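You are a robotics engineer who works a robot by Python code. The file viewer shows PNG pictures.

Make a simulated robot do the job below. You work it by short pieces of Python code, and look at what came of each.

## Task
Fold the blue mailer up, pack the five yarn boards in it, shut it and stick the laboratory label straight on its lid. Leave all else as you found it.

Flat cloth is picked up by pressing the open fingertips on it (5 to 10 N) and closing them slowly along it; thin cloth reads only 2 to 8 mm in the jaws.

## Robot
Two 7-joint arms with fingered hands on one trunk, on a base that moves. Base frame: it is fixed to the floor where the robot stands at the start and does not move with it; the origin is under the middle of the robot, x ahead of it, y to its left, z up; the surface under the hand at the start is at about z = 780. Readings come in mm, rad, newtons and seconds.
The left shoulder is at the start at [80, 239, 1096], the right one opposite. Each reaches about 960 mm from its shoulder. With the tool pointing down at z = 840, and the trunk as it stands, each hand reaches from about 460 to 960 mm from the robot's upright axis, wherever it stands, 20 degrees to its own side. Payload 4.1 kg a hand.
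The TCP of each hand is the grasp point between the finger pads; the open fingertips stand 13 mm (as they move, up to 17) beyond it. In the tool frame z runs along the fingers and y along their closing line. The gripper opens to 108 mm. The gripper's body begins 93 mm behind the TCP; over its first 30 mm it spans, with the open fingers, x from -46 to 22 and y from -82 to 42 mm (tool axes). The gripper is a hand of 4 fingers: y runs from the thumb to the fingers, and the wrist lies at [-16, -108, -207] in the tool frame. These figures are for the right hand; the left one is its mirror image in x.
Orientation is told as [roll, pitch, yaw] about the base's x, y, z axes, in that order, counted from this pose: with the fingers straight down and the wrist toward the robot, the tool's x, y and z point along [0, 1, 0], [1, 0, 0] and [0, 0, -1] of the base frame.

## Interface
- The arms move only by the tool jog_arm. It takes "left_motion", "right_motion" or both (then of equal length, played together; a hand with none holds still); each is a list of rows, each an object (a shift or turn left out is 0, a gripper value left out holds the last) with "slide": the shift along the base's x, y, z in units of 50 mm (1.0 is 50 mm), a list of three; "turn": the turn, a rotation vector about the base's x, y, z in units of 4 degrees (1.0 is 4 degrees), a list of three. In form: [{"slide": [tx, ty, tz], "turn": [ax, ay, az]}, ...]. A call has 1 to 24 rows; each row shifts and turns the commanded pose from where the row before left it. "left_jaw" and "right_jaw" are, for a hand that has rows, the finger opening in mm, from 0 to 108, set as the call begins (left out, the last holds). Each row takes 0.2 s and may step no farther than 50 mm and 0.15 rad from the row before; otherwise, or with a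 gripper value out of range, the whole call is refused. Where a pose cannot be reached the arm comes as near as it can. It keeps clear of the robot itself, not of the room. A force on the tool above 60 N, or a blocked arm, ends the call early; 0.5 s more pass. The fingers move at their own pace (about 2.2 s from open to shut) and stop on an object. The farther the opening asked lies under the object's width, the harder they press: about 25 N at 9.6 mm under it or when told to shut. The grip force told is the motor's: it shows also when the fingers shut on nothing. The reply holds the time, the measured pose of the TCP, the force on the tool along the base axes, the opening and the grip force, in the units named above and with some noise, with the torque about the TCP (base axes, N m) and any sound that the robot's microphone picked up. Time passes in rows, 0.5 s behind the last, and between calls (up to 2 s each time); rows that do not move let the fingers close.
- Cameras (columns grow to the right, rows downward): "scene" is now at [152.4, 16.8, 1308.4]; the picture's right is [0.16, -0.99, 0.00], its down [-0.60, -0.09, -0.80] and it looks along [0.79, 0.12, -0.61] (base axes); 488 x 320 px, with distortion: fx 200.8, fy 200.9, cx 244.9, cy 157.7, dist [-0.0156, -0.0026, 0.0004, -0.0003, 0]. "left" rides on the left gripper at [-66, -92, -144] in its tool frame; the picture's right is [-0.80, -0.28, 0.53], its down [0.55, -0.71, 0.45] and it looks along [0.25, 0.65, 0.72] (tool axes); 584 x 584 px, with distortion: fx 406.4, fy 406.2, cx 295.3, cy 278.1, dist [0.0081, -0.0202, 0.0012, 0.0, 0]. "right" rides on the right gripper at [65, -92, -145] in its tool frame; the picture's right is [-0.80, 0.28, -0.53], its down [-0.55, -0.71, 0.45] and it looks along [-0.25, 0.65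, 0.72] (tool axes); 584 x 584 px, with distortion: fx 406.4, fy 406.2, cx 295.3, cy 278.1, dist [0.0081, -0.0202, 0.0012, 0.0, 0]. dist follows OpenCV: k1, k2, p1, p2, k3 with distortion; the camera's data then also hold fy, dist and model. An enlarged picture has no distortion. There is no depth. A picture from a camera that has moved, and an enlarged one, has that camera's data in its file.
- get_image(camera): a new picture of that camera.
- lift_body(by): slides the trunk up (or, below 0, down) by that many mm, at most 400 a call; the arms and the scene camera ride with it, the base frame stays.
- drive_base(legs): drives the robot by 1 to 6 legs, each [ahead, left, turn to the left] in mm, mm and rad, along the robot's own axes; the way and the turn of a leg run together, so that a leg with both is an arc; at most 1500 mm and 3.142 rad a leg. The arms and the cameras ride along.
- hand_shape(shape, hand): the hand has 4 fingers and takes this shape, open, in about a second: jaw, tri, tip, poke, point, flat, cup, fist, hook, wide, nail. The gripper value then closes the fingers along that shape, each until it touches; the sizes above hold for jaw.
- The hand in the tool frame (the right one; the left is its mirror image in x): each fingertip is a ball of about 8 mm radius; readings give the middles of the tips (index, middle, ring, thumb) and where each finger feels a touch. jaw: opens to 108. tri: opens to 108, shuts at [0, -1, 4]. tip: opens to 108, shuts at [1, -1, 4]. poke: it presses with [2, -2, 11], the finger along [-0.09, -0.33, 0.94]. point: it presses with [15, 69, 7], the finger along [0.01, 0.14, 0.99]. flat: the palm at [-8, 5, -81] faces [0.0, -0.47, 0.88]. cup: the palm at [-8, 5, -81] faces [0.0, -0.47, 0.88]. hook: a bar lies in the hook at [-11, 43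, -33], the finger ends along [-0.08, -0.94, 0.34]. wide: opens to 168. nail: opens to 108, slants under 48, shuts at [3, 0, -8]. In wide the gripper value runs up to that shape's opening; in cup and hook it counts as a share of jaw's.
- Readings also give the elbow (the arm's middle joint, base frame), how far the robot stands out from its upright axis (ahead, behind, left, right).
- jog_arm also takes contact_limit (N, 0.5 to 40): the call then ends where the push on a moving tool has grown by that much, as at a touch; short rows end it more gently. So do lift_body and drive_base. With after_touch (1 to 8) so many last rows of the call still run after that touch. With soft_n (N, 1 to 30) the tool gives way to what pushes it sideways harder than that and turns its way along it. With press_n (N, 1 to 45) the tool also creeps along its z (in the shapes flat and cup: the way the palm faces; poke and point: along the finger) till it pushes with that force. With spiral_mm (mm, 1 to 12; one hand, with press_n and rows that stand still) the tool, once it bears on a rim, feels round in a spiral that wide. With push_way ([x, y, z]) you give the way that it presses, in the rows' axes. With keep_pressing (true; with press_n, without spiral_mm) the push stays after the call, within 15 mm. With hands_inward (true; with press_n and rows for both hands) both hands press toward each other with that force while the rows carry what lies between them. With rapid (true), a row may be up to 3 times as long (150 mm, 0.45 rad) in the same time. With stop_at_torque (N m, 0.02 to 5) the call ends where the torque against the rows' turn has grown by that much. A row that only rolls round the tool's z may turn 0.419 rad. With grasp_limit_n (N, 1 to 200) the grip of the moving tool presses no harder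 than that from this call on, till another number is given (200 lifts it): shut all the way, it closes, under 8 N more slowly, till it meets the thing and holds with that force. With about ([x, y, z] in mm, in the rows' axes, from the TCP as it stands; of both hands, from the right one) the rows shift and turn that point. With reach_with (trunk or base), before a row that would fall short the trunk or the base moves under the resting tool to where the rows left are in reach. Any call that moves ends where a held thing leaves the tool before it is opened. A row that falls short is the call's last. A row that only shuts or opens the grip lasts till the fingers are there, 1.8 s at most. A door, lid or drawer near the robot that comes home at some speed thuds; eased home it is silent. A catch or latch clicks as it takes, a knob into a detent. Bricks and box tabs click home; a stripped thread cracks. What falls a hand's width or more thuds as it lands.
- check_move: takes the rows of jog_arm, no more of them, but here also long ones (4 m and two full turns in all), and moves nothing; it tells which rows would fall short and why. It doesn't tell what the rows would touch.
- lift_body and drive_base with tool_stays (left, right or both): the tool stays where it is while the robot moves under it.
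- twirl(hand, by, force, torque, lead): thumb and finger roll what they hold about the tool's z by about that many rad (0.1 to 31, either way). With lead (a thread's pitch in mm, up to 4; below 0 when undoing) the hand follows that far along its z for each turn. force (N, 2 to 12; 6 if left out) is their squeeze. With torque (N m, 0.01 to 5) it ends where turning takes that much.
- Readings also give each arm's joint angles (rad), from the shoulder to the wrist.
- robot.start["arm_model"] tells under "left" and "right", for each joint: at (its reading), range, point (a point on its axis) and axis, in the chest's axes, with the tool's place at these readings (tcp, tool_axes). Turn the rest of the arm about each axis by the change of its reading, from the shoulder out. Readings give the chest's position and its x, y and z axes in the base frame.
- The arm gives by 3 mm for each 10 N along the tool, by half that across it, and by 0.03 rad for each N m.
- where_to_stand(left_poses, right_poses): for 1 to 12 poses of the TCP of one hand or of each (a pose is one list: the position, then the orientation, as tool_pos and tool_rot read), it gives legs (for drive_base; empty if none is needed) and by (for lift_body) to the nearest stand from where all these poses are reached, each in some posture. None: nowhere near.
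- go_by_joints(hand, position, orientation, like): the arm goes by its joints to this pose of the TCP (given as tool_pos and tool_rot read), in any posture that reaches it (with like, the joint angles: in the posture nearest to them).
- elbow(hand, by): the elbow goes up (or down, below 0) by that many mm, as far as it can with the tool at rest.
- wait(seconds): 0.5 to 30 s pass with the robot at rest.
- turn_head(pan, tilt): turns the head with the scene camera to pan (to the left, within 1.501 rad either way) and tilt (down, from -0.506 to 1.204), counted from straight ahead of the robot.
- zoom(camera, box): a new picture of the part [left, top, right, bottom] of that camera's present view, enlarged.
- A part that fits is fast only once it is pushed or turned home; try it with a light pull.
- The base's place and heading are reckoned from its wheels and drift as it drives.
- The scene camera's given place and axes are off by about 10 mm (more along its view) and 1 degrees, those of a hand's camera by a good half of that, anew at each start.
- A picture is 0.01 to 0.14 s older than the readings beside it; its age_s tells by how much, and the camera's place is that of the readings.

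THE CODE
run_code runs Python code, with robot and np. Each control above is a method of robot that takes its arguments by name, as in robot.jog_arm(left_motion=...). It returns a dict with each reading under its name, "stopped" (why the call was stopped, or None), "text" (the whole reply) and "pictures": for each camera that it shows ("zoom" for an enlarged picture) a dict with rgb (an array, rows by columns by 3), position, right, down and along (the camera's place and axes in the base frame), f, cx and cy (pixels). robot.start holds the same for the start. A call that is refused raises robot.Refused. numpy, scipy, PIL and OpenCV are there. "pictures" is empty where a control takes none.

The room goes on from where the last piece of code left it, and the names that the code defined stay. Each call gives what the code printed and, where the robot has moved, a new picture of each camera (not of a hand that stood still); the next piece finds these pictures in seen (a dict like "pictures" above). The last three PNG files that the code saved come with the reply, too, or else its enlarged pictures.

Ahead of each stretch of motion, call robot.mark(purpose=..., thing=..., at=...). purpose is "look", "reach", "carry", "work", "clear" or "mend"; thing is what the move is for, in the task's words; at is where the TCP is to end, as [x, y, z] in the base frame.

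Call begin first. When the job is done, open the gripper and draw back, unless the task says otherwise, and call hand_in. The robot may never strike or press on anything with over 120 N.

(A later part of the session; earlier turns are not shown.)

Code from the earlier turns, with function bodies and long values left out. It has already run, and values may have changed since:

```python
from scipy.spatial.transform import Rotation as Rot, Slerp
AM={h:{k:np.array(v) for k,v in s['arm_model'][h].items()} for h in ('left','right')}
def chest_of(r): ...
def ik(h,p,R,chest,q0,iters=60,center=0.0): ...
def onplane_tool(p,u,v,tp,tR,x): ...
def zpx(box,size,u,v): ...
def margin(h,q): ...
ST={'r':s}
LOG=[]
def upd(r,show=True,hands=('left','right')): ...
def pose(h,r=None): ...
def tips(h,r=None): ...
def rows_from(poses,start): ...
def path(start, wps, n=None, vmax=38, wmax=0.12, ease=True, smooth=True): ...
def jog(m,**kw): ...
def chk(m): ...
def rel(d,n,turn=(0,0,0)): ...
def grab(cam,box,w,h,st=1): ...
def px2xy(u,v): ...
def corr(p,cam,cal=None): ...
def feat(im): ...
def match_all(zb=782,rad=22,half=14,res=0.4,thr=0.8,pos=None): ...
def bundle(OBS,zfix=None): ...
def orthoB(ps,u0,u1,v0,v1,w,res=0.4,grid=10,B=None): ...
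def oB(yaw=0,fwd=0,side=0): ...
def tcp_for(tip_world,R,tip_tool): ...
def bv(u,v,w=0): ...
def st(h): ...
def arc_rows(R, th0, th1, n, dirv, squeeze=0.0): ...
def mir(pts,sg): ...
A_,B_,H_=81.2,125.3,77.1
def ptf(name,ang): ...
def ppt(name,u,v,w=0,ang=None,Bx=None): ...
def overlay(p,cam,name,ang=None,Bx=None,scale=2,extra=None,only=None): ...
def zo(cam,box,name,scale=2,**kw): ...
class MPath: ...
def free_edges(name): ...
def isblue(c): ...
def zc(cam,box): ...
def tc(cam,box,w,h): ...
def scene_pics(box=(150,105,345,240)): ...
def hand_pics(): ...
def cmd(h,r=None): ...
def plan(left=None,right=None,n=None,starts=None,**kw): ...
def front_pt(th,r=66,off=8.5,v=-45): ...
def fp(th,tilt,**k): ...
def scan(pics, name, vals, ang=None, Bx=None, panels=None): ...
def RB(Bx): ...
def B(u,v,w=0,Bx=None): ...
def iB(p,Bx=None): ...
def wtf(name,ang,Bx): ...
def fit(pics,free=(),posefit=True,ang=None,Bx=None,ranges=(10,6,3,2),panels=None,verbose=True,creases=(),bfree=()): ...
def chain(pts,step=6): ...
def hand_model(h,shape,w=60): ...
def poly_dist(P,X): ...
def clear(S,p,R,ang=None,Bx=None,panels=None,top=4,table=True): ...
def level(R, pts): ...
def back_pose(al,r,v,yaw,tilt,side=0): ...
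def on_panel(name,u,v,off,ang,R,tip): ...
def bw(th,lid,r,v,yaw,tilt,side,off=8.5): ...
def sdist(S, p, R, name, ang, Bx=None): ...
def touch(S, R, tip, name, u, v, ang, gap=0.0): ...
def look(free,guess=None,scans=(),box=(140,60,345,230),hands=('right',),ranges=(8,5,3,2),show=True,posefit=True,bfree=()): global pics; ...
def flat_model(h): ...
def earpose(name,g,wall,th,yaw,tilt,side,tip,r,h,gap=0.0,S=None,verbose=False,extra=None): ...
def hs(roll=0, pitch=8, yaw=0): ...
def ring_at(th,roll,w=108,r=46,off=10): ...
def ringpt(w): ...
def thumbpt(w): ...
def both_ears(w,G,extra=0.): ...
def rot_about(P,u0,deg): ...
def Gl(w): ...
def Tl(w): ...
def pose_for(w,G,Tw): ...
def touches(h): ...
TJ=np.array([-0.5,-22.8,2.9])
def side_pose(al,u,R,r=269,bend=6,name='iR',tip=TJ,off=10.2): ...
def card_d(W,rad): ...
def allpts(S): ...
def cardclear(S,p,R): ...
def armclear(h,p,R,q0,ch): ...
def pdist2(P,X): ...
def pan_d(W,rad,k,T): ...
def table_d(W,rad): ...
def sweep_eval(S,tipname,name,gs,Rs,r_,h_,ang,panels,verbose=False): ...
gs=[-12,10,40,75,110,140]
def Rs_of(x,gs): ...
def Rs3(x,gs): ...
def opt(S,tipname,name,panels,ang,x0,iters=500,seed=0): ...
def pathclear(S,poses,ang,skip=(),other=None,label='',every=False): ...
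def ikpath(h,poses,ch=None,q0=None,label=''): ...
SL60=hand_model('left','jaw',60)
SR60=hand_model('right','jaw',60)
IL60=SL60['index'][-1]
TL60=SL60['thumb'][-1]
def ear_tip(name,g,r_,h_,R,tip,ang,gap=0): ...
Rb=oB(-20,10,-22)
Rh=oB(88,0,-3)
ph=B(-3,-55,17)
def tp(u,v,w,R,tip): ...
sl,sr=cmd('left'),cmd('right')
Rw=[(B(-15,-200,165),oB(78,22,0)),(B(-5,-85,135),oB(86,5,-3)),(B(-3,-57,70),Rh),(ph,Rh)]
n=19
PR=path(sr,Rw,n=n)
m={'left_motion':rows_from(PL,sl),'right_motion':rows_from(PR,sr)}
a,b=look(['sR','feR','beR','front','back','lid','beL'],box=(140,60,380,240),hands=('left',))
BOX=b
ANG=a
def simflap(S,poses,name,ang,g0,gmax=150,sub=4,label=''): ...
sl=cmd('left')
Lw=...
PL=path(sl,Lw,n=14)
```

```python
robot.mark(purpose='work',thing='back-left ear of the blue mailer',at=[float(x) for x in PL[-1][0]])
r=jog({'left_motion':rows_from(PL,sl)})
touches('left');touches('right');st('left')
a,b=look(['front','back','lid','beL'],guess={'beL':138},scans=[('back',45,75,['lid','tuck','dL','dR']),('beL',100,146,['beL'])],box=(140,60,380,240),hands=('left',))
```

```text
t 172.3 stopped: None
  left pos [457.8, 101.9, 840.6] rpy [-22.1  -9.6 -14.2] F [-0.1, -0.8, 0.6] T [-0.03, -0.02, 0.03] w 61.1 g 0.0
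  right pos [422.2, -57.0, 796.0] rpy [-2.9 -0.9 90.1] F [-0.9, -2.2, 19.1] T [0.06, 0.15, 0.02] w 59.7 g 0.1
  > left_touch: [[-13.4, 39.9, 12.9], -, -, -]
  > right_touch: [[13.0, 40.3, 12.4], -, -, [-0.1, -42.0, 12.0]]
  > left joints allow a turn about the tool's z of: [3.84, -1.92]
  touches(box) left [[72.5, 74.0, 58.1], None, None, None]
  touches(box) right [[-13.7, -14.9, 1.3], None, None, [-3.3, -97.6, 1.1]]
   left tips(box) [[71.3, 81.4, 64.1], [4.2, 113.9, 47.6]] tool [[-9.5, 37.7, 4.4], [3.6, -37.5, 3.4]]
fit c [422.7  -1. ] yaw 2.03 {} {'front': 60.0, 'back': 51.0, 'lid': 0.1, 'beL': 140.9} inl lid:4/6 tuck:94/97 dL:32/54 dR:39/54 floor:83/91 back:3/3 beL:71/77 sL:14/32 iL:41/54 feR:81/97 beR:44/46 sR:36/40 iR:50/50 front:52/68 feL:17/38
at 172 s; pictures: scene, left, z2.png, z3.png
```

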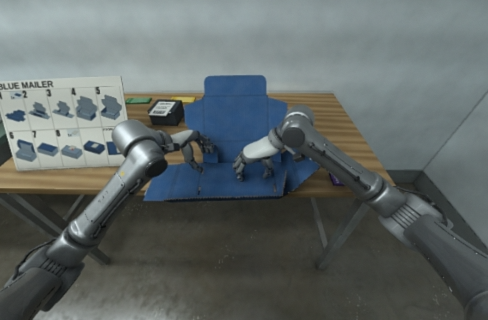

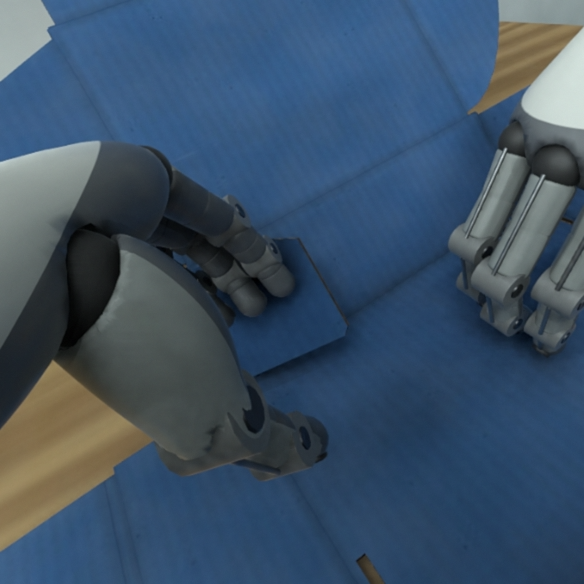

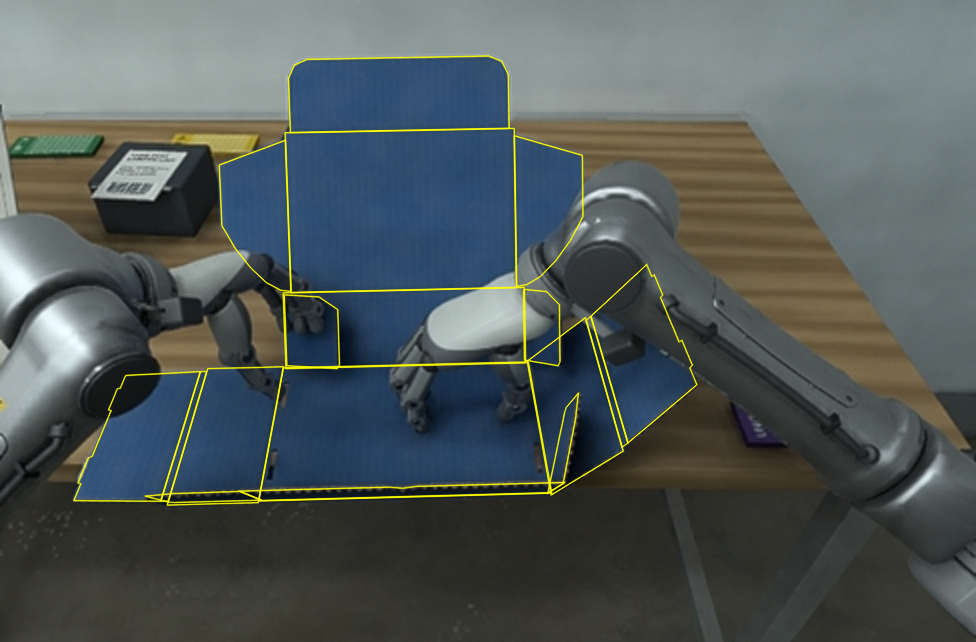

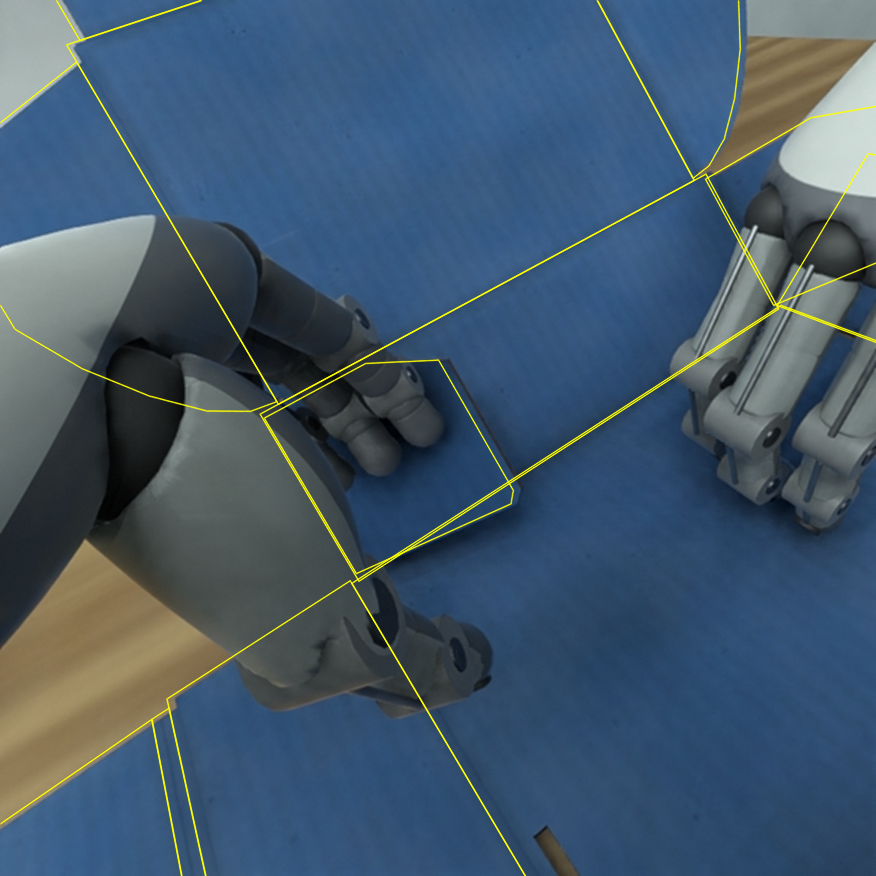

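```python
BOX=b; ANG=a; ANG['beL']=72
qL=np.array(ST['r']['left_joint angles']); ch=chest_of(ST['r'])
out=[]
for yw in (-50,-65,-80):
    for tl in (25,35,45,55):
        for sd in (-15,0,15):
            R=oB(yw,tl,sd)
            s,ps=sweep_eval(SL60,'thumb','feL',gs,[R]*len(gs),61,48,ANG,['front','back','beL'])
            mg=[]; q=qL
            for p,_ in (ps[0],ps[3],ps[5]):
                q,e,er,_=ik('left',p,R,ch,q,center=0.02); mg.append(margin('left',q) if e<2 else -1)
            Ao=allpts(SR60); po,Ro=pose('right'); A=allpts(SL60); W=A[:,:3]@R.T+ps[-1][0]
            dh=(np.linalg.norm(W[:,None]-(Ao[:,:3]@Ro.T+po)[None],axis=2)-A[:,3][:,None]-Ao[:,3][None]).min()
            out.append((round(s,1),yw,tl,sd,round(min(mg),2),round(dh)))
for o in sorted(out,reverse=True)[:20]: print(o)
```

```text
(np.float64(8.5), -65, 55, 15, np.float64(0.17), 63)
(np.float64(7.7), -50, 45, -15, np.float64(0.07), 54)
(np.float64(7.7), -65, 55, 0, np.float64(0.18), 62)
(np.float64(7.3), -50, 35, 0, np.float64(0.03), 38)
(np.float64(6.9), -65, 55, -15, np.float64(0.24), 63)
(np.float64(6.0), -50, 45, 0, np.float64(0.04), 49)
(np.float64(5.7), -50, 25, 0, np.float64(0.03), 29)
(np.float64(5.6), -50, 55, -15, np.float64(0.1), 66)
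(np.float64(5.2), -50, 35, -15, np.float64(0.06), 43)
(np.float64(5.2), -65, 45, 0, np.float64(0.13), 50)
(np.float64(5.0), -65, 45, 15, np.float64(0.05), 51)
(np.float64(4.9), -80, 55, 15, np.float64(0.31), 66)
(np.float64(4.6), -50, 55, 0, np.float64(0.08), 61)
(np.float64(4.6), -50, 25, 15, np.float64(0.03), 27)
(np.float64(4.4), -50, 35, 15, np.float64(0.04), 35)
(np.float64(4.0), -50, 45, 15, np.float64(0.05), 45)
(np.float64(3.8), -65, 45, -15, np.float64(0.22), 51)
(np.float64(3.7), -80, 55, 0, np.float64(0.37), 62)
(np.float64(3.5), -50, 55, 15, np.float64(0.1), 57)
(np.float64(3.3), -65, 35, 0, np.float64(0.07), 39)
at 172 s; pictures: none, as the robot has not moved
```

```python
Rf=oB(-70,52,0); sl=cmd('left')
Lw=[ear_tip('beL',g,63,h_,Rb,IL60,ANG) for g,h_ in [(105,46),(72,50)]]
Lw+=[tp(35,185,95,oB(-35,20,-15),IL60),tp(-85,235,75,oB(-58,42,-4),TL60),tp(-128,222,48,Rf,TL60),ear_tip('feL',-12,63,48,Rf,TL60,ANG)]
PL=path(sl,Lw,n=16)
pathclear(SL60,PL,ANG,other=(SR60,[pose('right')]),label='L');q1=ikpath('left',PL)
Lw2=[ear_tip('feL',g,r_,h_,Rf,TL60,ANG) for g,r_,h_ in [(10,61,48),(40,61,48),(70,61,47),(100,62,46),(122,62,45),(138,62,45)]]
PL2=path(PL[-1],Lw2,n=12)
for fr in (60,74):
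    a_=dict(ANG); a_['front']=fr; simflap(SL60,[PL[-1]]+PL2,'feL',a_,0,label='front %d'%fr)
pathclear(SL60,PL2,ANG,skip=('feL',),other=(SR60,[pose('right')]),label='L2');ikpath('left',PL2,q0=q1)
print(iB(PL[-1][0]+Rf@TL60[:3]))
```

```text
L [(0, -9.0, 'ring', 'beL'), (1, -3.1, 'middle', 'beL'), (2, 4.4, 'index', 'beL'), (3, 17.4, 'index', 'beL'), (4, 30.8, 'index', 'beL'), (5, 39.9, 'index', 'beL'), (6, 51.2, 'index', 'beL'), (7, 63.4, 'middle', 'beL'), (8, 58.9, 'thumb', 'feL'), (9, 50.2, 'thumb', 'feL'), (10, 42.2, 'thumb', 'feL'), (11, 31.4, 'thumb', 'feL'), (12, 24.2, 'thumb', 'feL'), (13, 18.2, 'thumb', 'feL'), (14, 12.3, 'thumb', 'feL'), (15, 12.9, 'thumb', 'feL')]
 left end q [-0.11  0.69  0.12  2.28  1.95 -0.94 -0.92] worst margin,idx,err (np.float64(0.19), 10, np.float64(0.0)) forearm-card 218
front 60
   (1, 0, 'thumb', 4.6, [129.0, 184.0], -15)
   (2, 10.0, 'thumb', 0.4, [129.0, 183.0], -11)
   (3, 24.0, 'thumb', 0.1, [129.0, 183.0], -10)
   (4, 38.5, 'thumb', 0.5, [129.0, 183.0], -11)
   (5, 52.0, 'thumb', 0.4, [129.0, 184.0], -11)
   (6, 66.5, 'thumb', 0.3, [128.0, 184.0], -11)
   (7, 80.0, 'thumb', 0.2, [128.0, 183.0], -10)
   (8, 94.5, 'thumb', 0.5, [127.0, 184.0], -11)
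   (9, 108.0, 'thumb', 0.4, [127.0, 184.0], -11)
   (10, 122.0, 'thumb', 0.5, [126.0, 184.0], -11)
   (11, 132.5, 'thumb', 0.2, [126.0, 185.0], -10)
   (12, 138.0, 'thumb', 0.0, [126.0, 185.0], -10)
front 74
   (1, 0, 'middle', 15.3, [175.0, 142.0], 11)
   (2, 0, 'thumb', 1.3, [128.0, 184.0], -12)
   (3, 13.0, 'thumb', 0.2, [132.0, 181.0], -10)
   (4, 28.0, 'thumb', 0.3, [135.0, 178.0], -11)
   (5, 43.0, 'thumb', 0.1, [138.0, 176.0], -10)
   (6, 60.5, 'thumb', 0.3, [140.0, 173.0], -10)
   (7, 77.5, 'thumb', 0.4, [140.0, 171.0], -11)
   (8, 95.5, 'thumb', 0.4, [141.0, 171.0], -11)
   (9, 112.5, 'thumb', 0.2, [141.0, 171.0], -10)
   (10, 129.0, 'thumb', 0.1, [139.0, 173.0], -10)
   (11, 141.5, 'thumb', 0.1, [137.0, 175.0], -10)
   (12, 148.0, 'thumb', 0.2, [137.0, 175.0], -10)
L2 [(0, 22.3, 'index', 'front'), (1, 33.3, 'index', 'front'), (2, 41.4, 'thumb', 'sL'), (3, 47.7, 'thumb', 'sL'), (4, 53.3, 'thumb', 'front'), (5, 53.0, 'thumb', 'front'), (6, 52.6, 'thumb', 'front'), (7, 51.3, 'thumb', 'front'), (8, 46.2, 'thumb', 'front'), (9, 40.9, 'thumb', 'front'), (10, 35.0, 'thumb', 'front'), (11, 31.0, 'thumb', 'front')]
 left end q [ 0.15  0.57 -0.12  2.27  1.57 -0.85 -0.62] worst margin,idx,err (np.float64(0.24), 11, np.float64(0.0)) forearm-card 198
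[-124.33  182.21   29.52]
at 172 s; pictures: none, as the robot has not moved
```

```python
PL=path(sl,Lw,n=19)
robot.mark(purpose='reach',thing='front-left ear of the blue mailer',at=[float(x) for x in PL[-1][0]])
r=jog({'left_motion':rows_from(PL,sl)})
st('left')
if r['stopped'] is None and not r.get('left_touch'):
    sl=cmd('left'); PL2=path(sl,Lw2,n=12)
    robot.mark(purpose='work',thing='front-left ear of the blue mailer',at=[float(x) for x in PL2[-1][0]])
    r=jog({'left_motion':rows_from(PL2,sl)})
    touches('left');touches('right');st('left')
a,b=look(['front','back','lid','beL','feL'],guess={'feL':138},scans=[('front',50,80,['front','feR']),('feL',100,146,['feL']),('beL',50,90,['beL'])],box=(140,60,380,240),hands=('left',))
```

```text
t 176.7 stopped: None
  left pos [297.6, 156.2, 842.9] rpy [  0. -52. -68.] F [0.3, 0.3, 0.1] T [0.03, 0.02, 0.01] w 61.1 g 0.0
  right pos [422.3, -56.6, 796.1] rpy [-3.  -0.7 90. ] F [-0.5, -3.3, 21.0] T [0.12, 0.18, 0.06] w 59.7 g 0.0
  > right_touch: [[12.7, 39.9, 13.1], -, -, [-0.4, -42.5, 11.7]]
  > left joints allow a turn about the tool's z of: [2.793, -0.698]
   left tips(box) [[-119.3, 133.3, 87.6], [-123.1, 182.0, 28.9]] tool [[-9.5, 37.7, 4.4], [3.6, -37.5, 3.4]]
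t 179.6 stopped: None
  left pos [363.5, 57.8, 876.1] rpy [  0.1 -51.9 -68.1] F [1.3, 1.4, 0.7] T [0.01, 0.0, 0.01] w 59.3 g 0.1
  right pos [422.4, -56.8, 796.0] rpy [-3.  -0.7 90.1] F [-1.3, -1.8, 21.1] T [0.26, 0.17, -0.02] w 59.7 g 0.1
  > left_touch: [-, -, -, [-4.1, -37.2, 5.6]]
  > right_touch: [[13.0, 41.5, 13.1], -, -, [-0.5, -41.7, 11.9]]
  > left joints allow a turn about the tool's z of: [3.491, -1.745]
  touches(box) left [None, None, None, [-67.2, 77.0, 61.1]]
  touches(box) right [[-13.2, -13.7, 0.4], None, None, [-2.5, -97.3, 1.3]]
   left tips(box) [[-57.0, 32.5, 120.8], [-60.9, 81.3, 62.7]] tool [[-9.5, 37.7, 4.4], [3.3, -37.1, 3.1]]
fit c [422.8  -1.3] yaw 1.98 {} {'front': 68.8, 'back': 52.7, 'lid': -4.6, 'beL': 70.1, 'feL': 145.6} inl lid:4/4 tuck:93/94 dL:53/59 dR:39/48 floor:73/79 back:3/4 feL:76/81 beL:12/18 feR:86/118 beR:29/57 sR:40/44 iR:63/88 front:71/110 sL:16/16 iL:13/13
at 180 s; pictures: scene, left, z2.png, z3.png
```

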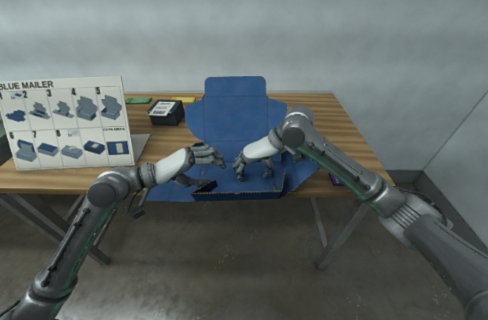

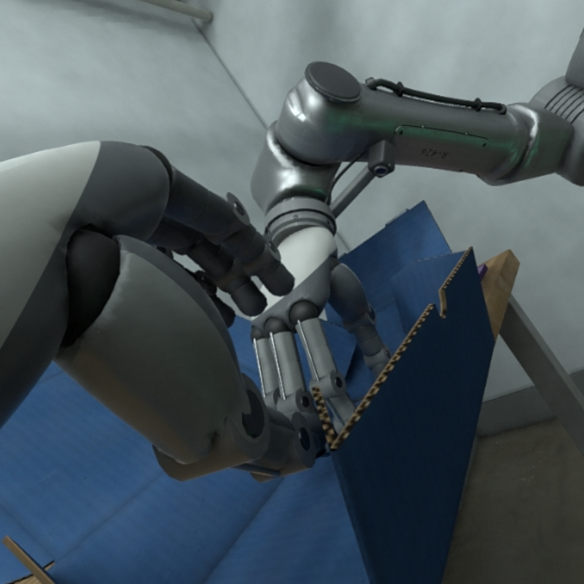

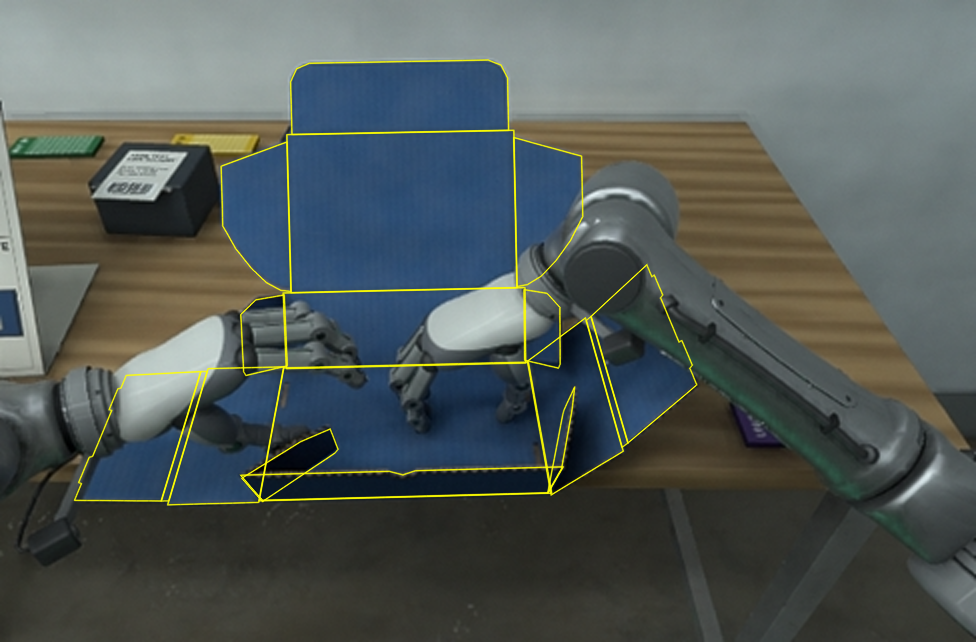

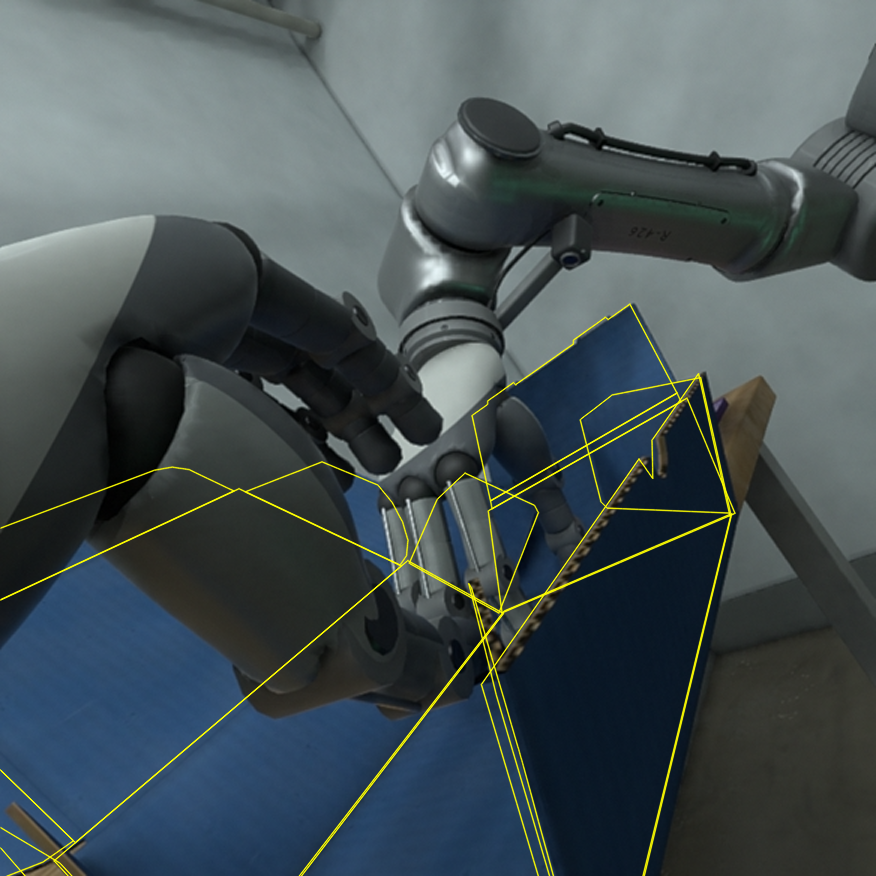

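```python
BOX=b; ANG=a; ANG.update(feL=74,back=52,lid=-2)
SL30=hand_model('left','jaw',30); TJl=TJ*[-1,1,1]
Rkl=oB(-65,45); sl=cmd('left')
Lw=[ear_tip('feL',g,62,h_,Rf,TL60,ANG) for g,h_ in [(105,48),(70,48)]]
Lw+=[tp(-72,225,45,oB(-68,49),TJl),tp(-84,292,22,Rkl,TJl),tp(-86,304,-8,Rkl,TJl),tp(-78,292,-15,Rkl,TJl)]
PL=path(sl,Lw,n=15)
pathclear(SL30,PL,ANG,other=(SR60,[pose('right')]),label='L');q1=ikpath('left',PL)
H2l=tp(-64,268,-14.5,Rkl,TJl)
pathclear(SL30,[H2l],ANG,every=True)
wpL=[tp(-64,268,0,Rkl,TJl)]+[(side_pose(al,u,Rkl,name='iL',tip=TJl,bend=6.5)[0],Rkl) for al,u in [(8,-63),(20,-60),(35,-55),(50,-50),(65,-47),(80,-45),(95,-45),(106,-45),(115,-45)]]
for w_,al in zip(wpL[1:],(8,20,35,50,65,80,95,106,115)):
    a_=dict(ANG); a_.update(sL=al,rL=6.5,iL=6.5,feL=max(74,al+15),beL=max(70,al+10)); pathclear(SL30,[w_],a_,other=(SR60,[pose('right')]),every=True,label=str(al))
ikpath('left',[H2l]+wpL,q0=q1)
```

```text
L [(0, -1.4, 'thumb', 'feL'), (1, -7.7, 'thumb', 'feL'), (2, -8.7, 'thumb', 'feL'), (3, -8.0, 'thumb', 'feL'), (4, 11.0, 'thumb', 'feL'), (5, 11.3, 'index', 'feL'), (6, 21.0, 'index', 'feL'), (7, 39.0, 'index', 'feL'), (8, 33.6, 'thumb', 'iL'), (9, 28.3, 'thumb', 'iL'), (10, 22.4, 'thumb', 'iL'), (11, 16.0, 'thumb', 'iL'), (12, 13.1, 'thumb', 'iL'), (13, 12.1, 'middle', 'iL'), (14, 7.3, 'thumb', 'iL')]
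 left end q [-0.06  0.65  0.3   1.97  1.94 -1.21 -1.03] worst margin,idx,err (np.float64(0.27), 0, np.float64(0.0)) forearm-card 189
 0 [355. 252. 786.] [(0.9, 'thumb', 'iL'), (12.1, 'middle', 'table'), (23.2, 'index', 'rL')]
8 0 [356. 251. 825.] [(-0.0, 'thumb', 'iL'), (28.1, 'thumb', 'table'), (43.2, 'index', 'rL')]
20 0 [360. 243. 854.] [(0.0, 'thumb', 'iL'), (51.5, 'thumb', 'table'), (52.4, 'index', 'rL')]
35 0 [365. 224. 886.] [(0.1, 'thumb', 'iL'), (52.9, 'thumb', 'rL'), (59.4, 'thumb', 'sL')]
50 0 [371. 198. 913.] [(0.2, 'thumb', 'iL'), (52.9, 'thumb', 'rL'), (59.4, 'thumb', 'sL')]
65 0 [375. 166. 932.] [(0.2, 'thumb', 'iL'), (52.9, 'thumb', 'rL'), (59.3, 'thumb', 'sL')]
80 0 [379. 129. 942.] [(0.3, 'thumb', 'iL'), (52.8, 'thumb', 'rL'), (56.6, 'thumb', 'feL')]
95 0 [380.  92. 943.] [(0.3, 'thumb', 'iL'), (52.2, 'thumb', 'rL'), (52.6, 'thumb', 'feL')]
106 0 [381.  65. 937.] [(0.3, 'thumb', 'iL'), (48.4, 'thumb', 'feL'), (49.4, 'thumb', 'rL')]
115 0 [382.  44. 928.] [(0.3, 'thumb', 'iL'), (42.0, 'thumb', 'feL'), (45.7, 'thumb', 'rL')]
 left end q [ 0.31  0.59 -0.19  2.37  1.21 -0.92 -0.19] worst margin,idx,err (np.float64(0.15), 10, np.float64(0.0)) forearm-card 191
at 180 s; pictures: none, as the robot has not moved
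```

```python
PL=path(sl,Lw,n=17)
robot.mark(purpose='reach',thing='left side wall of the blue mailer',at=[float(x) for x in PL[-1][0]])
r=jog({'left_motion':rows_from(PL,sl)},left_jaw=30)
st('left');touches('left')
a,b=look(['front','back','lid','beL','feL','feR','sL'],box=(130,60,370,240),hands=('left',))
```

```text
t 183.8 stopped: None
  left pos [338.7, 276.4, 785.6] rpy [ -0.2 -45.  -62.6] F [-0.2, -0.2, -0.9] T [-0.03, 0.04, 0.0] w 30.1 g 0.0
  right pos [422.5, -57.5, 796.2] rpy [-3.2 -0.7 90.2] F [-0.9, -2.9, 21.3] T [0.31, 0.19, 0.08] w 60.4 g 0.0
  > right_touch: [[12.8, 40.0, 13.3], -, -, [-0.2, -43.0, 13.1]]
  > left joints allow a turn about the tool's z of: [2.618, -2.443]
   left tips(box) [[-74.6, 259.3, 16.4], [-80.1, 293.9, -15.9]] tool [[-9.2, 22.7, 4.2], [0.6, -23.9, 3.2]]
  touches(box) left []
fit c [422.5  -0.8] yaw 1.95 {} {'front': 74.2, 'back': 49.1, 'lid': 0.3, 'beL': 73.8, 'feL': 71.6, 'feR': 73.9, 'sL': 0.0} inl lid:10/10 tuck:121/123 dL:58/71 dR:52/64 floor:118/125 back:6/6 beL:59/62 sL:45/45 iL:72/75 beR:38/38 sR:15/31 iR:1/10 front:77/117 feL:19/31
at 184 s; pictures: scene, left, z2.png, z3.png
```

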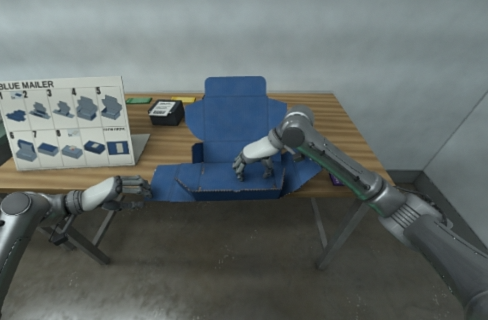

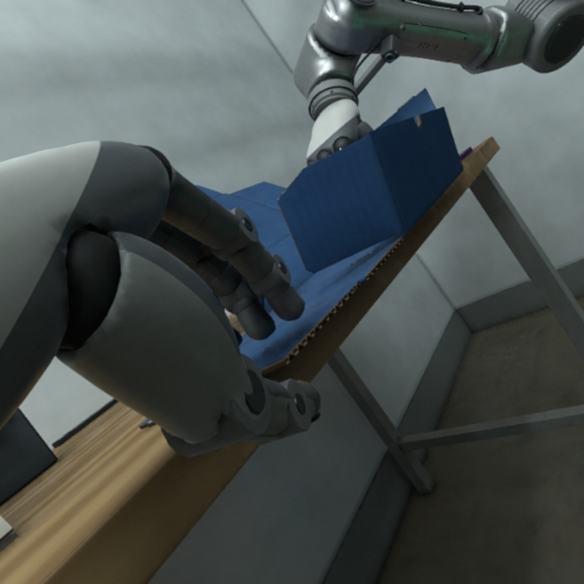

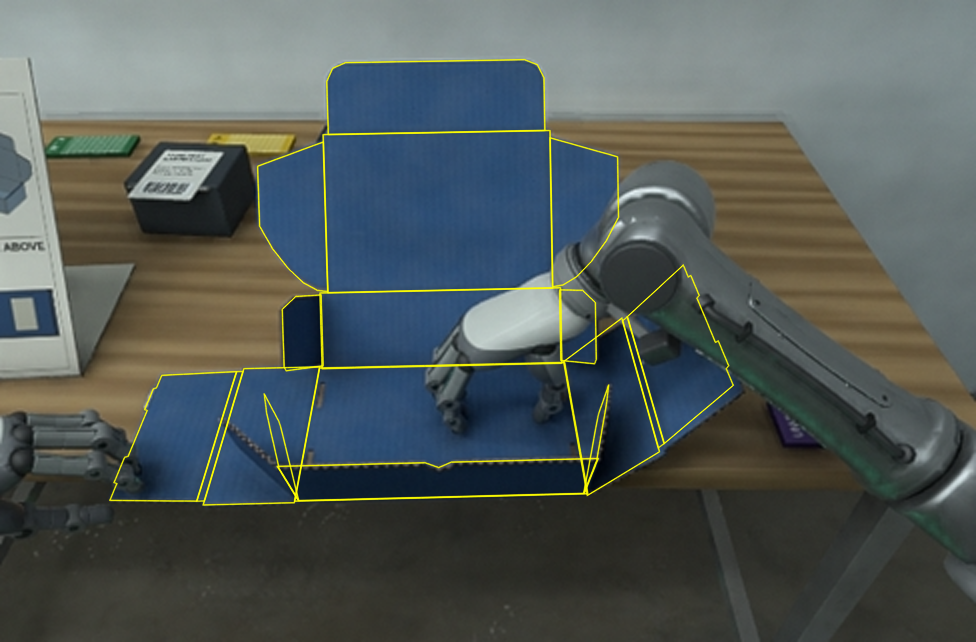

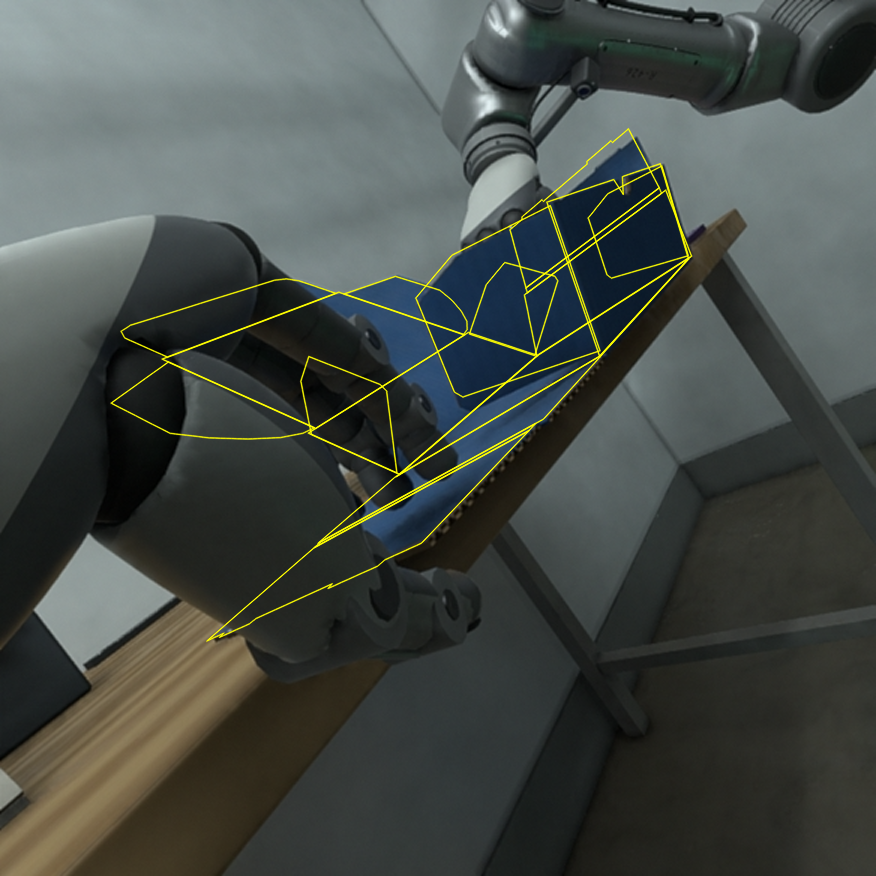

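```python
BOX=b; ANG=a
a,b=look(['front','back','lid','beL','feL','feR','sR','iR'],scans=[('feL',30,80,['feL']),('sR',30,55,['sR','iR'])],box=(130,60,370,240),hands=('left','right'))
```

```text
fit c [423.   -1.2] yaw 2.1 {} {'front': 74.6, 'back': 49.8, 'lid': -0.8, 'beL': 73.7, 'feL': 41.6, 'feR': 73.9, 'sR': 42.6, 'iR': 3.3} inl lid:9/10 tuck:122/123 dL:65/72 dR:55/66 floor:127/174 back:6/6 feL:107/122 beL:67/83 sL:44/45 iL:75/101 beR:38/38 sR:43/55 iR:52/60 front:93/147
at 184 s; pictures: z2.png, z3.png, z4.png
```

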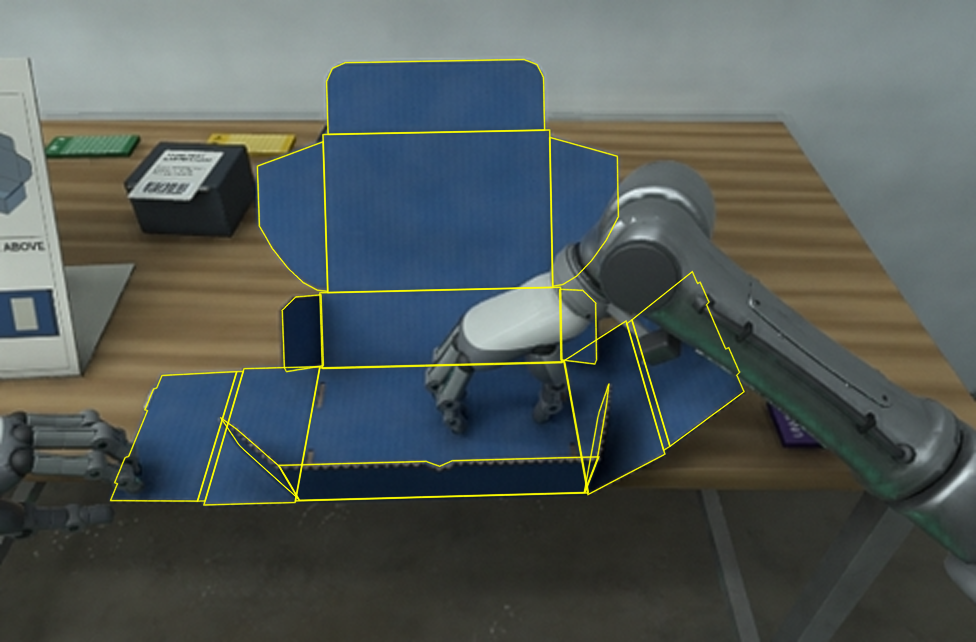

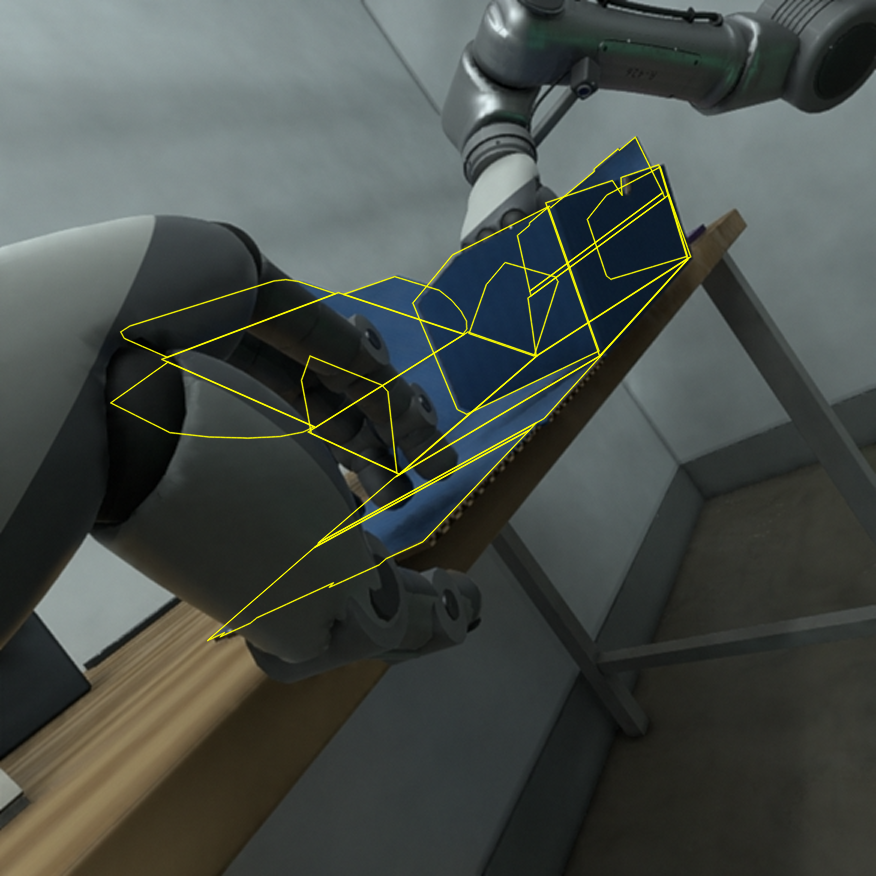

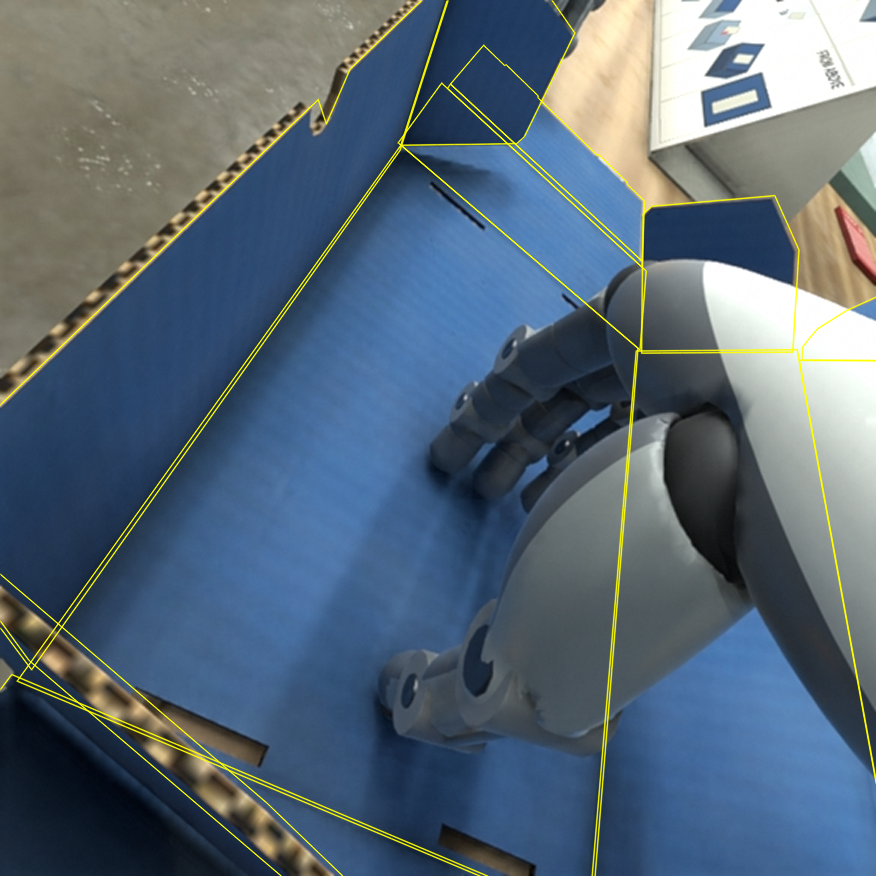

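```python
BOX=b; ANG=a
sl=cmd('left'); H2l=tp(-64,268,-14.5,Rkl,TJl)
def spL(al,u=-45,bend=6.5,r=269): return (side_pose(al,u,Rkl,name='iL',tip=TJl,bend=bend,r=r)[0],Rkl)
P1=path(sl,[H2l],n=4)
P2=path(H2l,[tp(-64,268,0,Rkl,TJl)]+[spL(al,u) for al,u in [(8,-63),(20,-60),(35,-55),(50,-50),(60,-47)]],n=13)
robot.mark(purpose='work',thing='left side wall of the blue mailer',at=[float(x) for x in P2[-1][0]])
r=jog({'left_motion':rows_from(P1+P2,sl)})
st('left');touches('left');touches('right')
a,b=look(['front','back','lid','beL','feL','feR','sL','iL'],guess={'sL':58,'rL':7,'iL':7,'feL':75},scans=[('front',50,80,['front','feR']),('feL',40,100,['feL'])],box=(130,60,370,240),hands=('left',))
```

```text
t 187.8 stopped: None
  left pos [374.2, 176.3, 927.9] rpy [ -0.2 -44.9 -63.1] F [-0.4, 0.3, -0.2] T [-0.01, 0.01, -0.03] w 29.2 g 0.0
  right pos [422.6, -57.8, 795.9] rpy [-3.2 -0.5 90.2] F [-1.4, -2.0, 19.7] T [0.11, 0.15, 0.06] w 60.1 g 0.0
  > left_touch: [-, -, -, [-2.3, -16.8, 5.4]]
  > right_touch: [[13.0, 40.1, 12.1], -, -, [-0.6, -43.5, 11.9]]
  > left joints allow a turn about the tool's z of: [3.142, -0.873]
   left tips(box) [[-42.7, 158.0, 158.7], [-47.3, 192.1, 126.5]] tool [[-9.2, 22.7, 4.2], [0.9, -23.3, 3.7]]
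  touches(box) left [None, None, None, [-47.8, 185.5, 129.9]]
  touches(box) right [[-13.5, -16.0, 1.1], None, None, [-2.7, -100.0, 1.4]]
fit c [422.9  -1. ] yaw 1.99 {} {'front': 63.2, 'back': 52.7, 'lid': -4.5, 'beL': 73.2, 'feL': 94.8, 'feR': 74.3, 'sL': 61.0, 'iL': 5.3} inl lid:8/8 tuck:112/113 dL:86/105 dR:60/76 floor:134/154 back:6/8 feL:34/53 beL:28/56 sL:28/45 iL:49/85 feR:98/124 beR:20/45 sR:43/43 iR:42/69 front:51/74
at 188 s; pictures: scene, left, z2.png, z3.png
```

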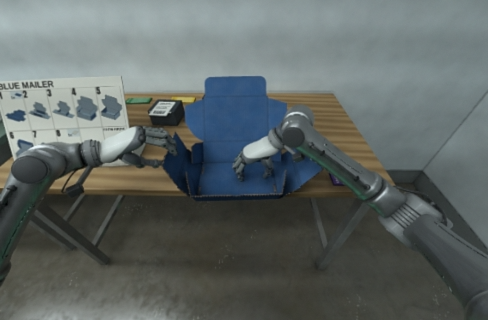

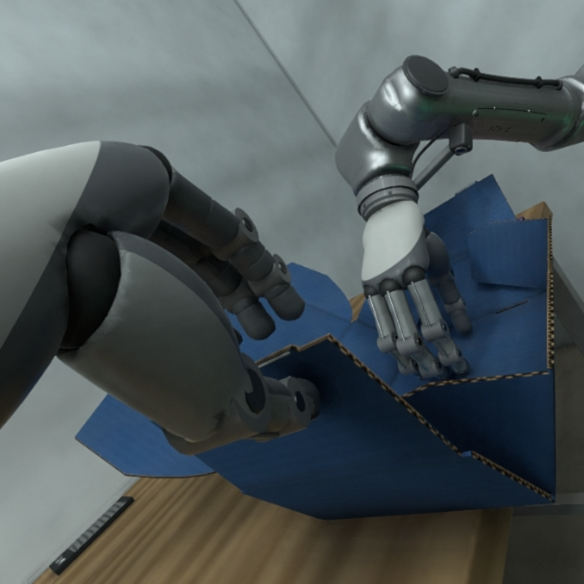

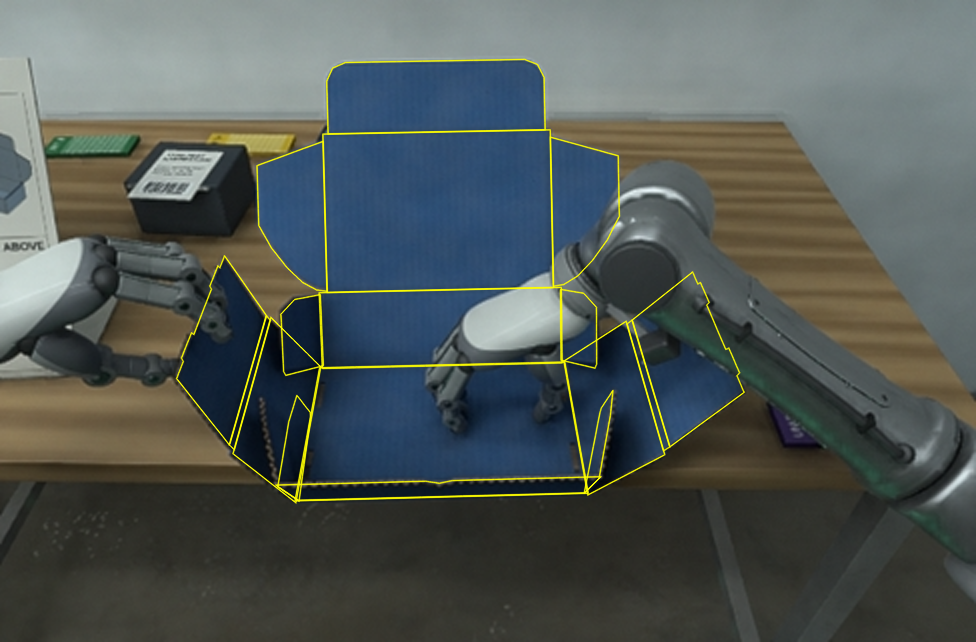

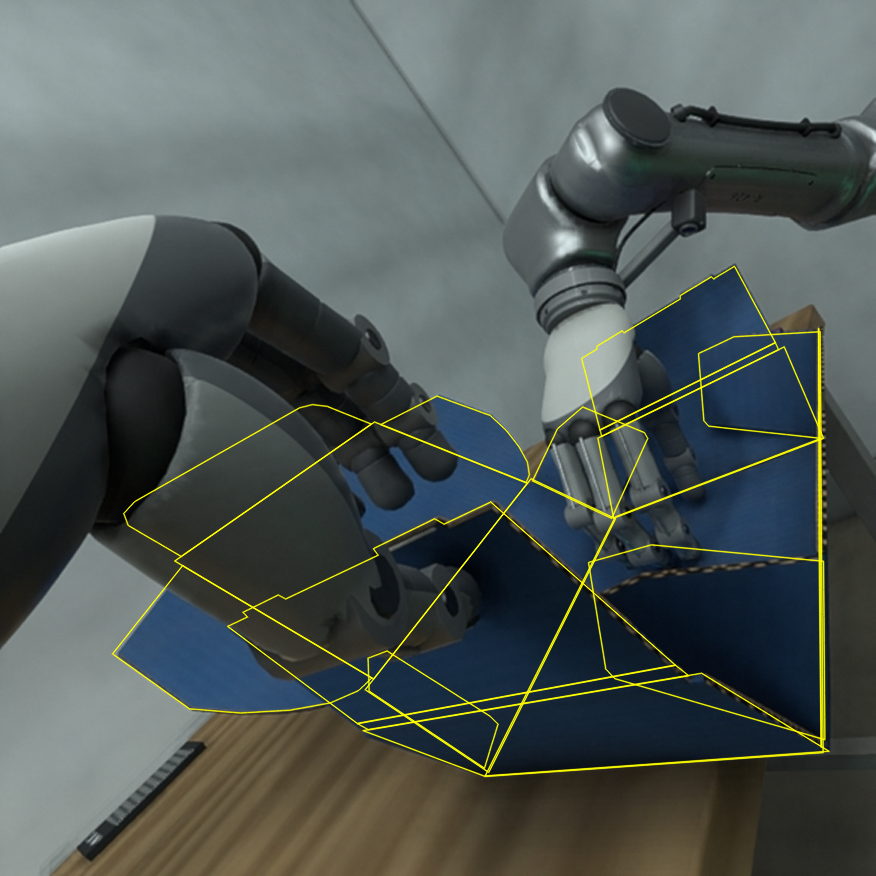

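```python
BOX=b; ANG=a; ANG['feL']=75
for i in (48,49,51,52,53,54,55,56,57,58,len(LOG)-1): print(i,LOG[i]['right_joint angles'],LOG[i]['right_elbow'])
print(AM['right']['range'].T.round(2)); print(AM['left']['range'].T.round(2))
print(LOG[52].get('right_touch'),LOG[52]['right_fingertips'],LOG[55].get('right_touch'))
for i in (51,52,53,54,55): print(i,LOG[i].get('right_touch'),LOG[i]['right_width'],LOG[i]['right_fingertips'])
ch=chest_of(ST['r'])
p52=np.array(LOG[52]['right_tool_pos']); R52=hs(5,8)
rg=np.random.default_rng(1); lo,hi=AM['right']['range'].T; sols=[]
for i in range(60):
    q,e,er,pts=ik('right',p52,R52,ch,rg.uniform(lo,hi)*0.8,iters=80,center=0.03)
    if e<1 and er<0.5: sols.append((round(margin('right',q),2),q.round(2).tolist(),pts[3].round(0).tolist()))
for s_ in sorted(sols,reverse=True)[:25:2]: print(s_)
```

```text
48 [0.469, 0.609, -0.272, 1.991, 1.48, -1.461, -0.899] [117.6, -472.8, 828.5]
49 [0.525, 0.735, -0.042, 1.857, 1.669, -1.501, -0.045] [122.8, -512.8, 872.6]
51 [0.379, 0.298, -0.126, 1.958, 1.122, -0.955, 0.998] [92.3, -373.6, 762.6]
52 [0.175, 0.312, -0.14, 2.173, 1.145, -0.899, 0.892] [11.4, -386.3, 738.4]
53 [0.185, 0.319, -0.117, 2.072, 1.382, -0.794, 0.496] [17.3, -389.1, 740.4]
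54 [0.206, 0.304, -0.059, 1.962, 1.67, -0.822, 0.059] [27.6, -386.9, 741.0]
55 [0.166, 0.347, -0.154, 2.126, 1.285, -0.789, 0.658] [12.0, -400.8, 737.3]
56 [0.347, 0.426, -0.061, 2.059, 1.213, -0.991, 1.096] [81.9, -423.2, 775.1]
57 [0.023, 0.52, 0.241, 2.037, 1.799, -1.269, -0.937] [-49.5, -476.7, 762.9]
58 [0.29, 0.52, 0.056, 2.3, 1.485, -1.152, -0.387] [57.5, -462.5, 786.6]
67 [0.791, 0.51, -0.658, 1.916, 1.239, -1.428, -0.417] [215.6, -406.7, 877.5]
[[-1.15 -0.4  -2.57  0.03 -2.86 -2.01 -3.  ]
 [ 2.97  2.57  2.57  2.51  2.86  2.01  3.  ]]
[[-1.15 -0.4  -2.57  0.03 -2.86 -2.01 -3.  ]
 [ 2.97  2.57  2.57  2.51  2.86  2.01  3.  ]]
[None, None, [-36.7, 62.5, -24.5], None] [[8.2, 61.0, 4.3], [-10.1, 61.9, 4.0], [-27.4, 62.2, 0.0], [-7.4, -61.0, 2.1]] [None, None, [-36.4, 47.9, -24.5], [-10.1, -47.9, -53.7]]
51 None 105.7 [[8.2, 61.0, 4.3], [-10.1, 61.9, 4.0], [-27.4, 62.2, 0.0], [-7.4, -61.0, 2.1]]
52 [None, None, [-36.7, 62.5, -24.5], None] 105.5 [[8.2, 61.0, 4.3], [-10.1, 61.9, 4.0], [-27.4, 62.2, 0.0], [-7.4, -61.0, 2.1]]
53 [None, None, [-36.5, 39.4, -21.1], [-7.5, -42.1, -33.3]] 32.4 [[8.9, 23.4, 5.2], [-9.7, 24.1, 3.4], [-27.6, 24.2, -0.4], [-0.3, -24.2, 2.8]]
54 [None, None, [-36.7, 25.3, -21.4], [-0.6, -34.5, -36.8]] 1.5 [[9.3, 8.6, 5.4], [-10.1, 9.2, 3.5], [-27.8, 10.0, -0.1], [1.1, -7.6, 3.0]]
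55 [None, None, [-36.4, 47.9, -24.5], [-10.1, -47.9, -53.7]] 59.0 [[8.1, 36.0, 4.2], [-10.6, 36.5, 4.0], [-28.1, 37.6, 0.9], [-4.1, -37.6, 3.2]]
(np.float64(0.7), [1.03, 1.15, -1.47, 1.81, -1.9, -0.4, -1.65], [167.0, -573.0, 1046.0])
(np.float64(0.69), [0.95, 1.15, -1.36, 1.82, -1.98, -0.34, -1.59], [159.0, -576.0, 1031.0])
(np.float64(0.54), [0.42, 0.91, -0.86, 1.97, -0.13, 0.01, 2.44], [73.0, -555.0, 874.0])
(np.float64(0.5), [1.42, 1.08, -2.07, 1.8, -1.6, -0.76, -1.76], [219.0, -529.0, 1128.0])
(np.float64(0.43), [0.4, 0.9, -0.82, 2.08, 0.4, -0.09, 1.91], [68.0, -554.0, 870.0])
(np.float64(0.41), [0.39, 0.89, -0.78, 2.1, 0.54, -0.13, 1.77], [65.0, -552.0, 865.0])
(np.float64(0.4), [0.38, 0.88, -0.77, 2.11, 0.59, -0.15, 1.71], [64.0, -550.0, 863.0])
(np.float64(0.37), [0.35, 0.84, -0.69, 2.14, 0.8, -0.22, 1.5], [56.0, -542.0, 849.0])
(np.float64(0.37), [0.33, 0.82, -0.66, 2.15, 0.85, -0.25, 1.44], [54.0, -538.0, 844.0])
(np.float64(0.36), [0.32, 0.8, -0.62, 2.15, 0.91, -0.29, 1.37], [51.0, -533.0, 837.0])
(np.float64(0.35), [0.19, 0.46, -0.26, 2.17, 1.14, -0.72, 0.97], [19.0, -436.0, 756.0])
(np.float64(0.34), [0.87, 1.16, -1.22, 2.17, 2.25, 0.28, 0.41], [143.0, -585.0, 1021.0])
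(np.float64(0.3), [0.22, -0.1, 0.18, 2.16, 1.07, -1.34, 0.67], [23.0, -240.0, 724.0])
at 188 s; pictures: none, as the robot has not moved
```

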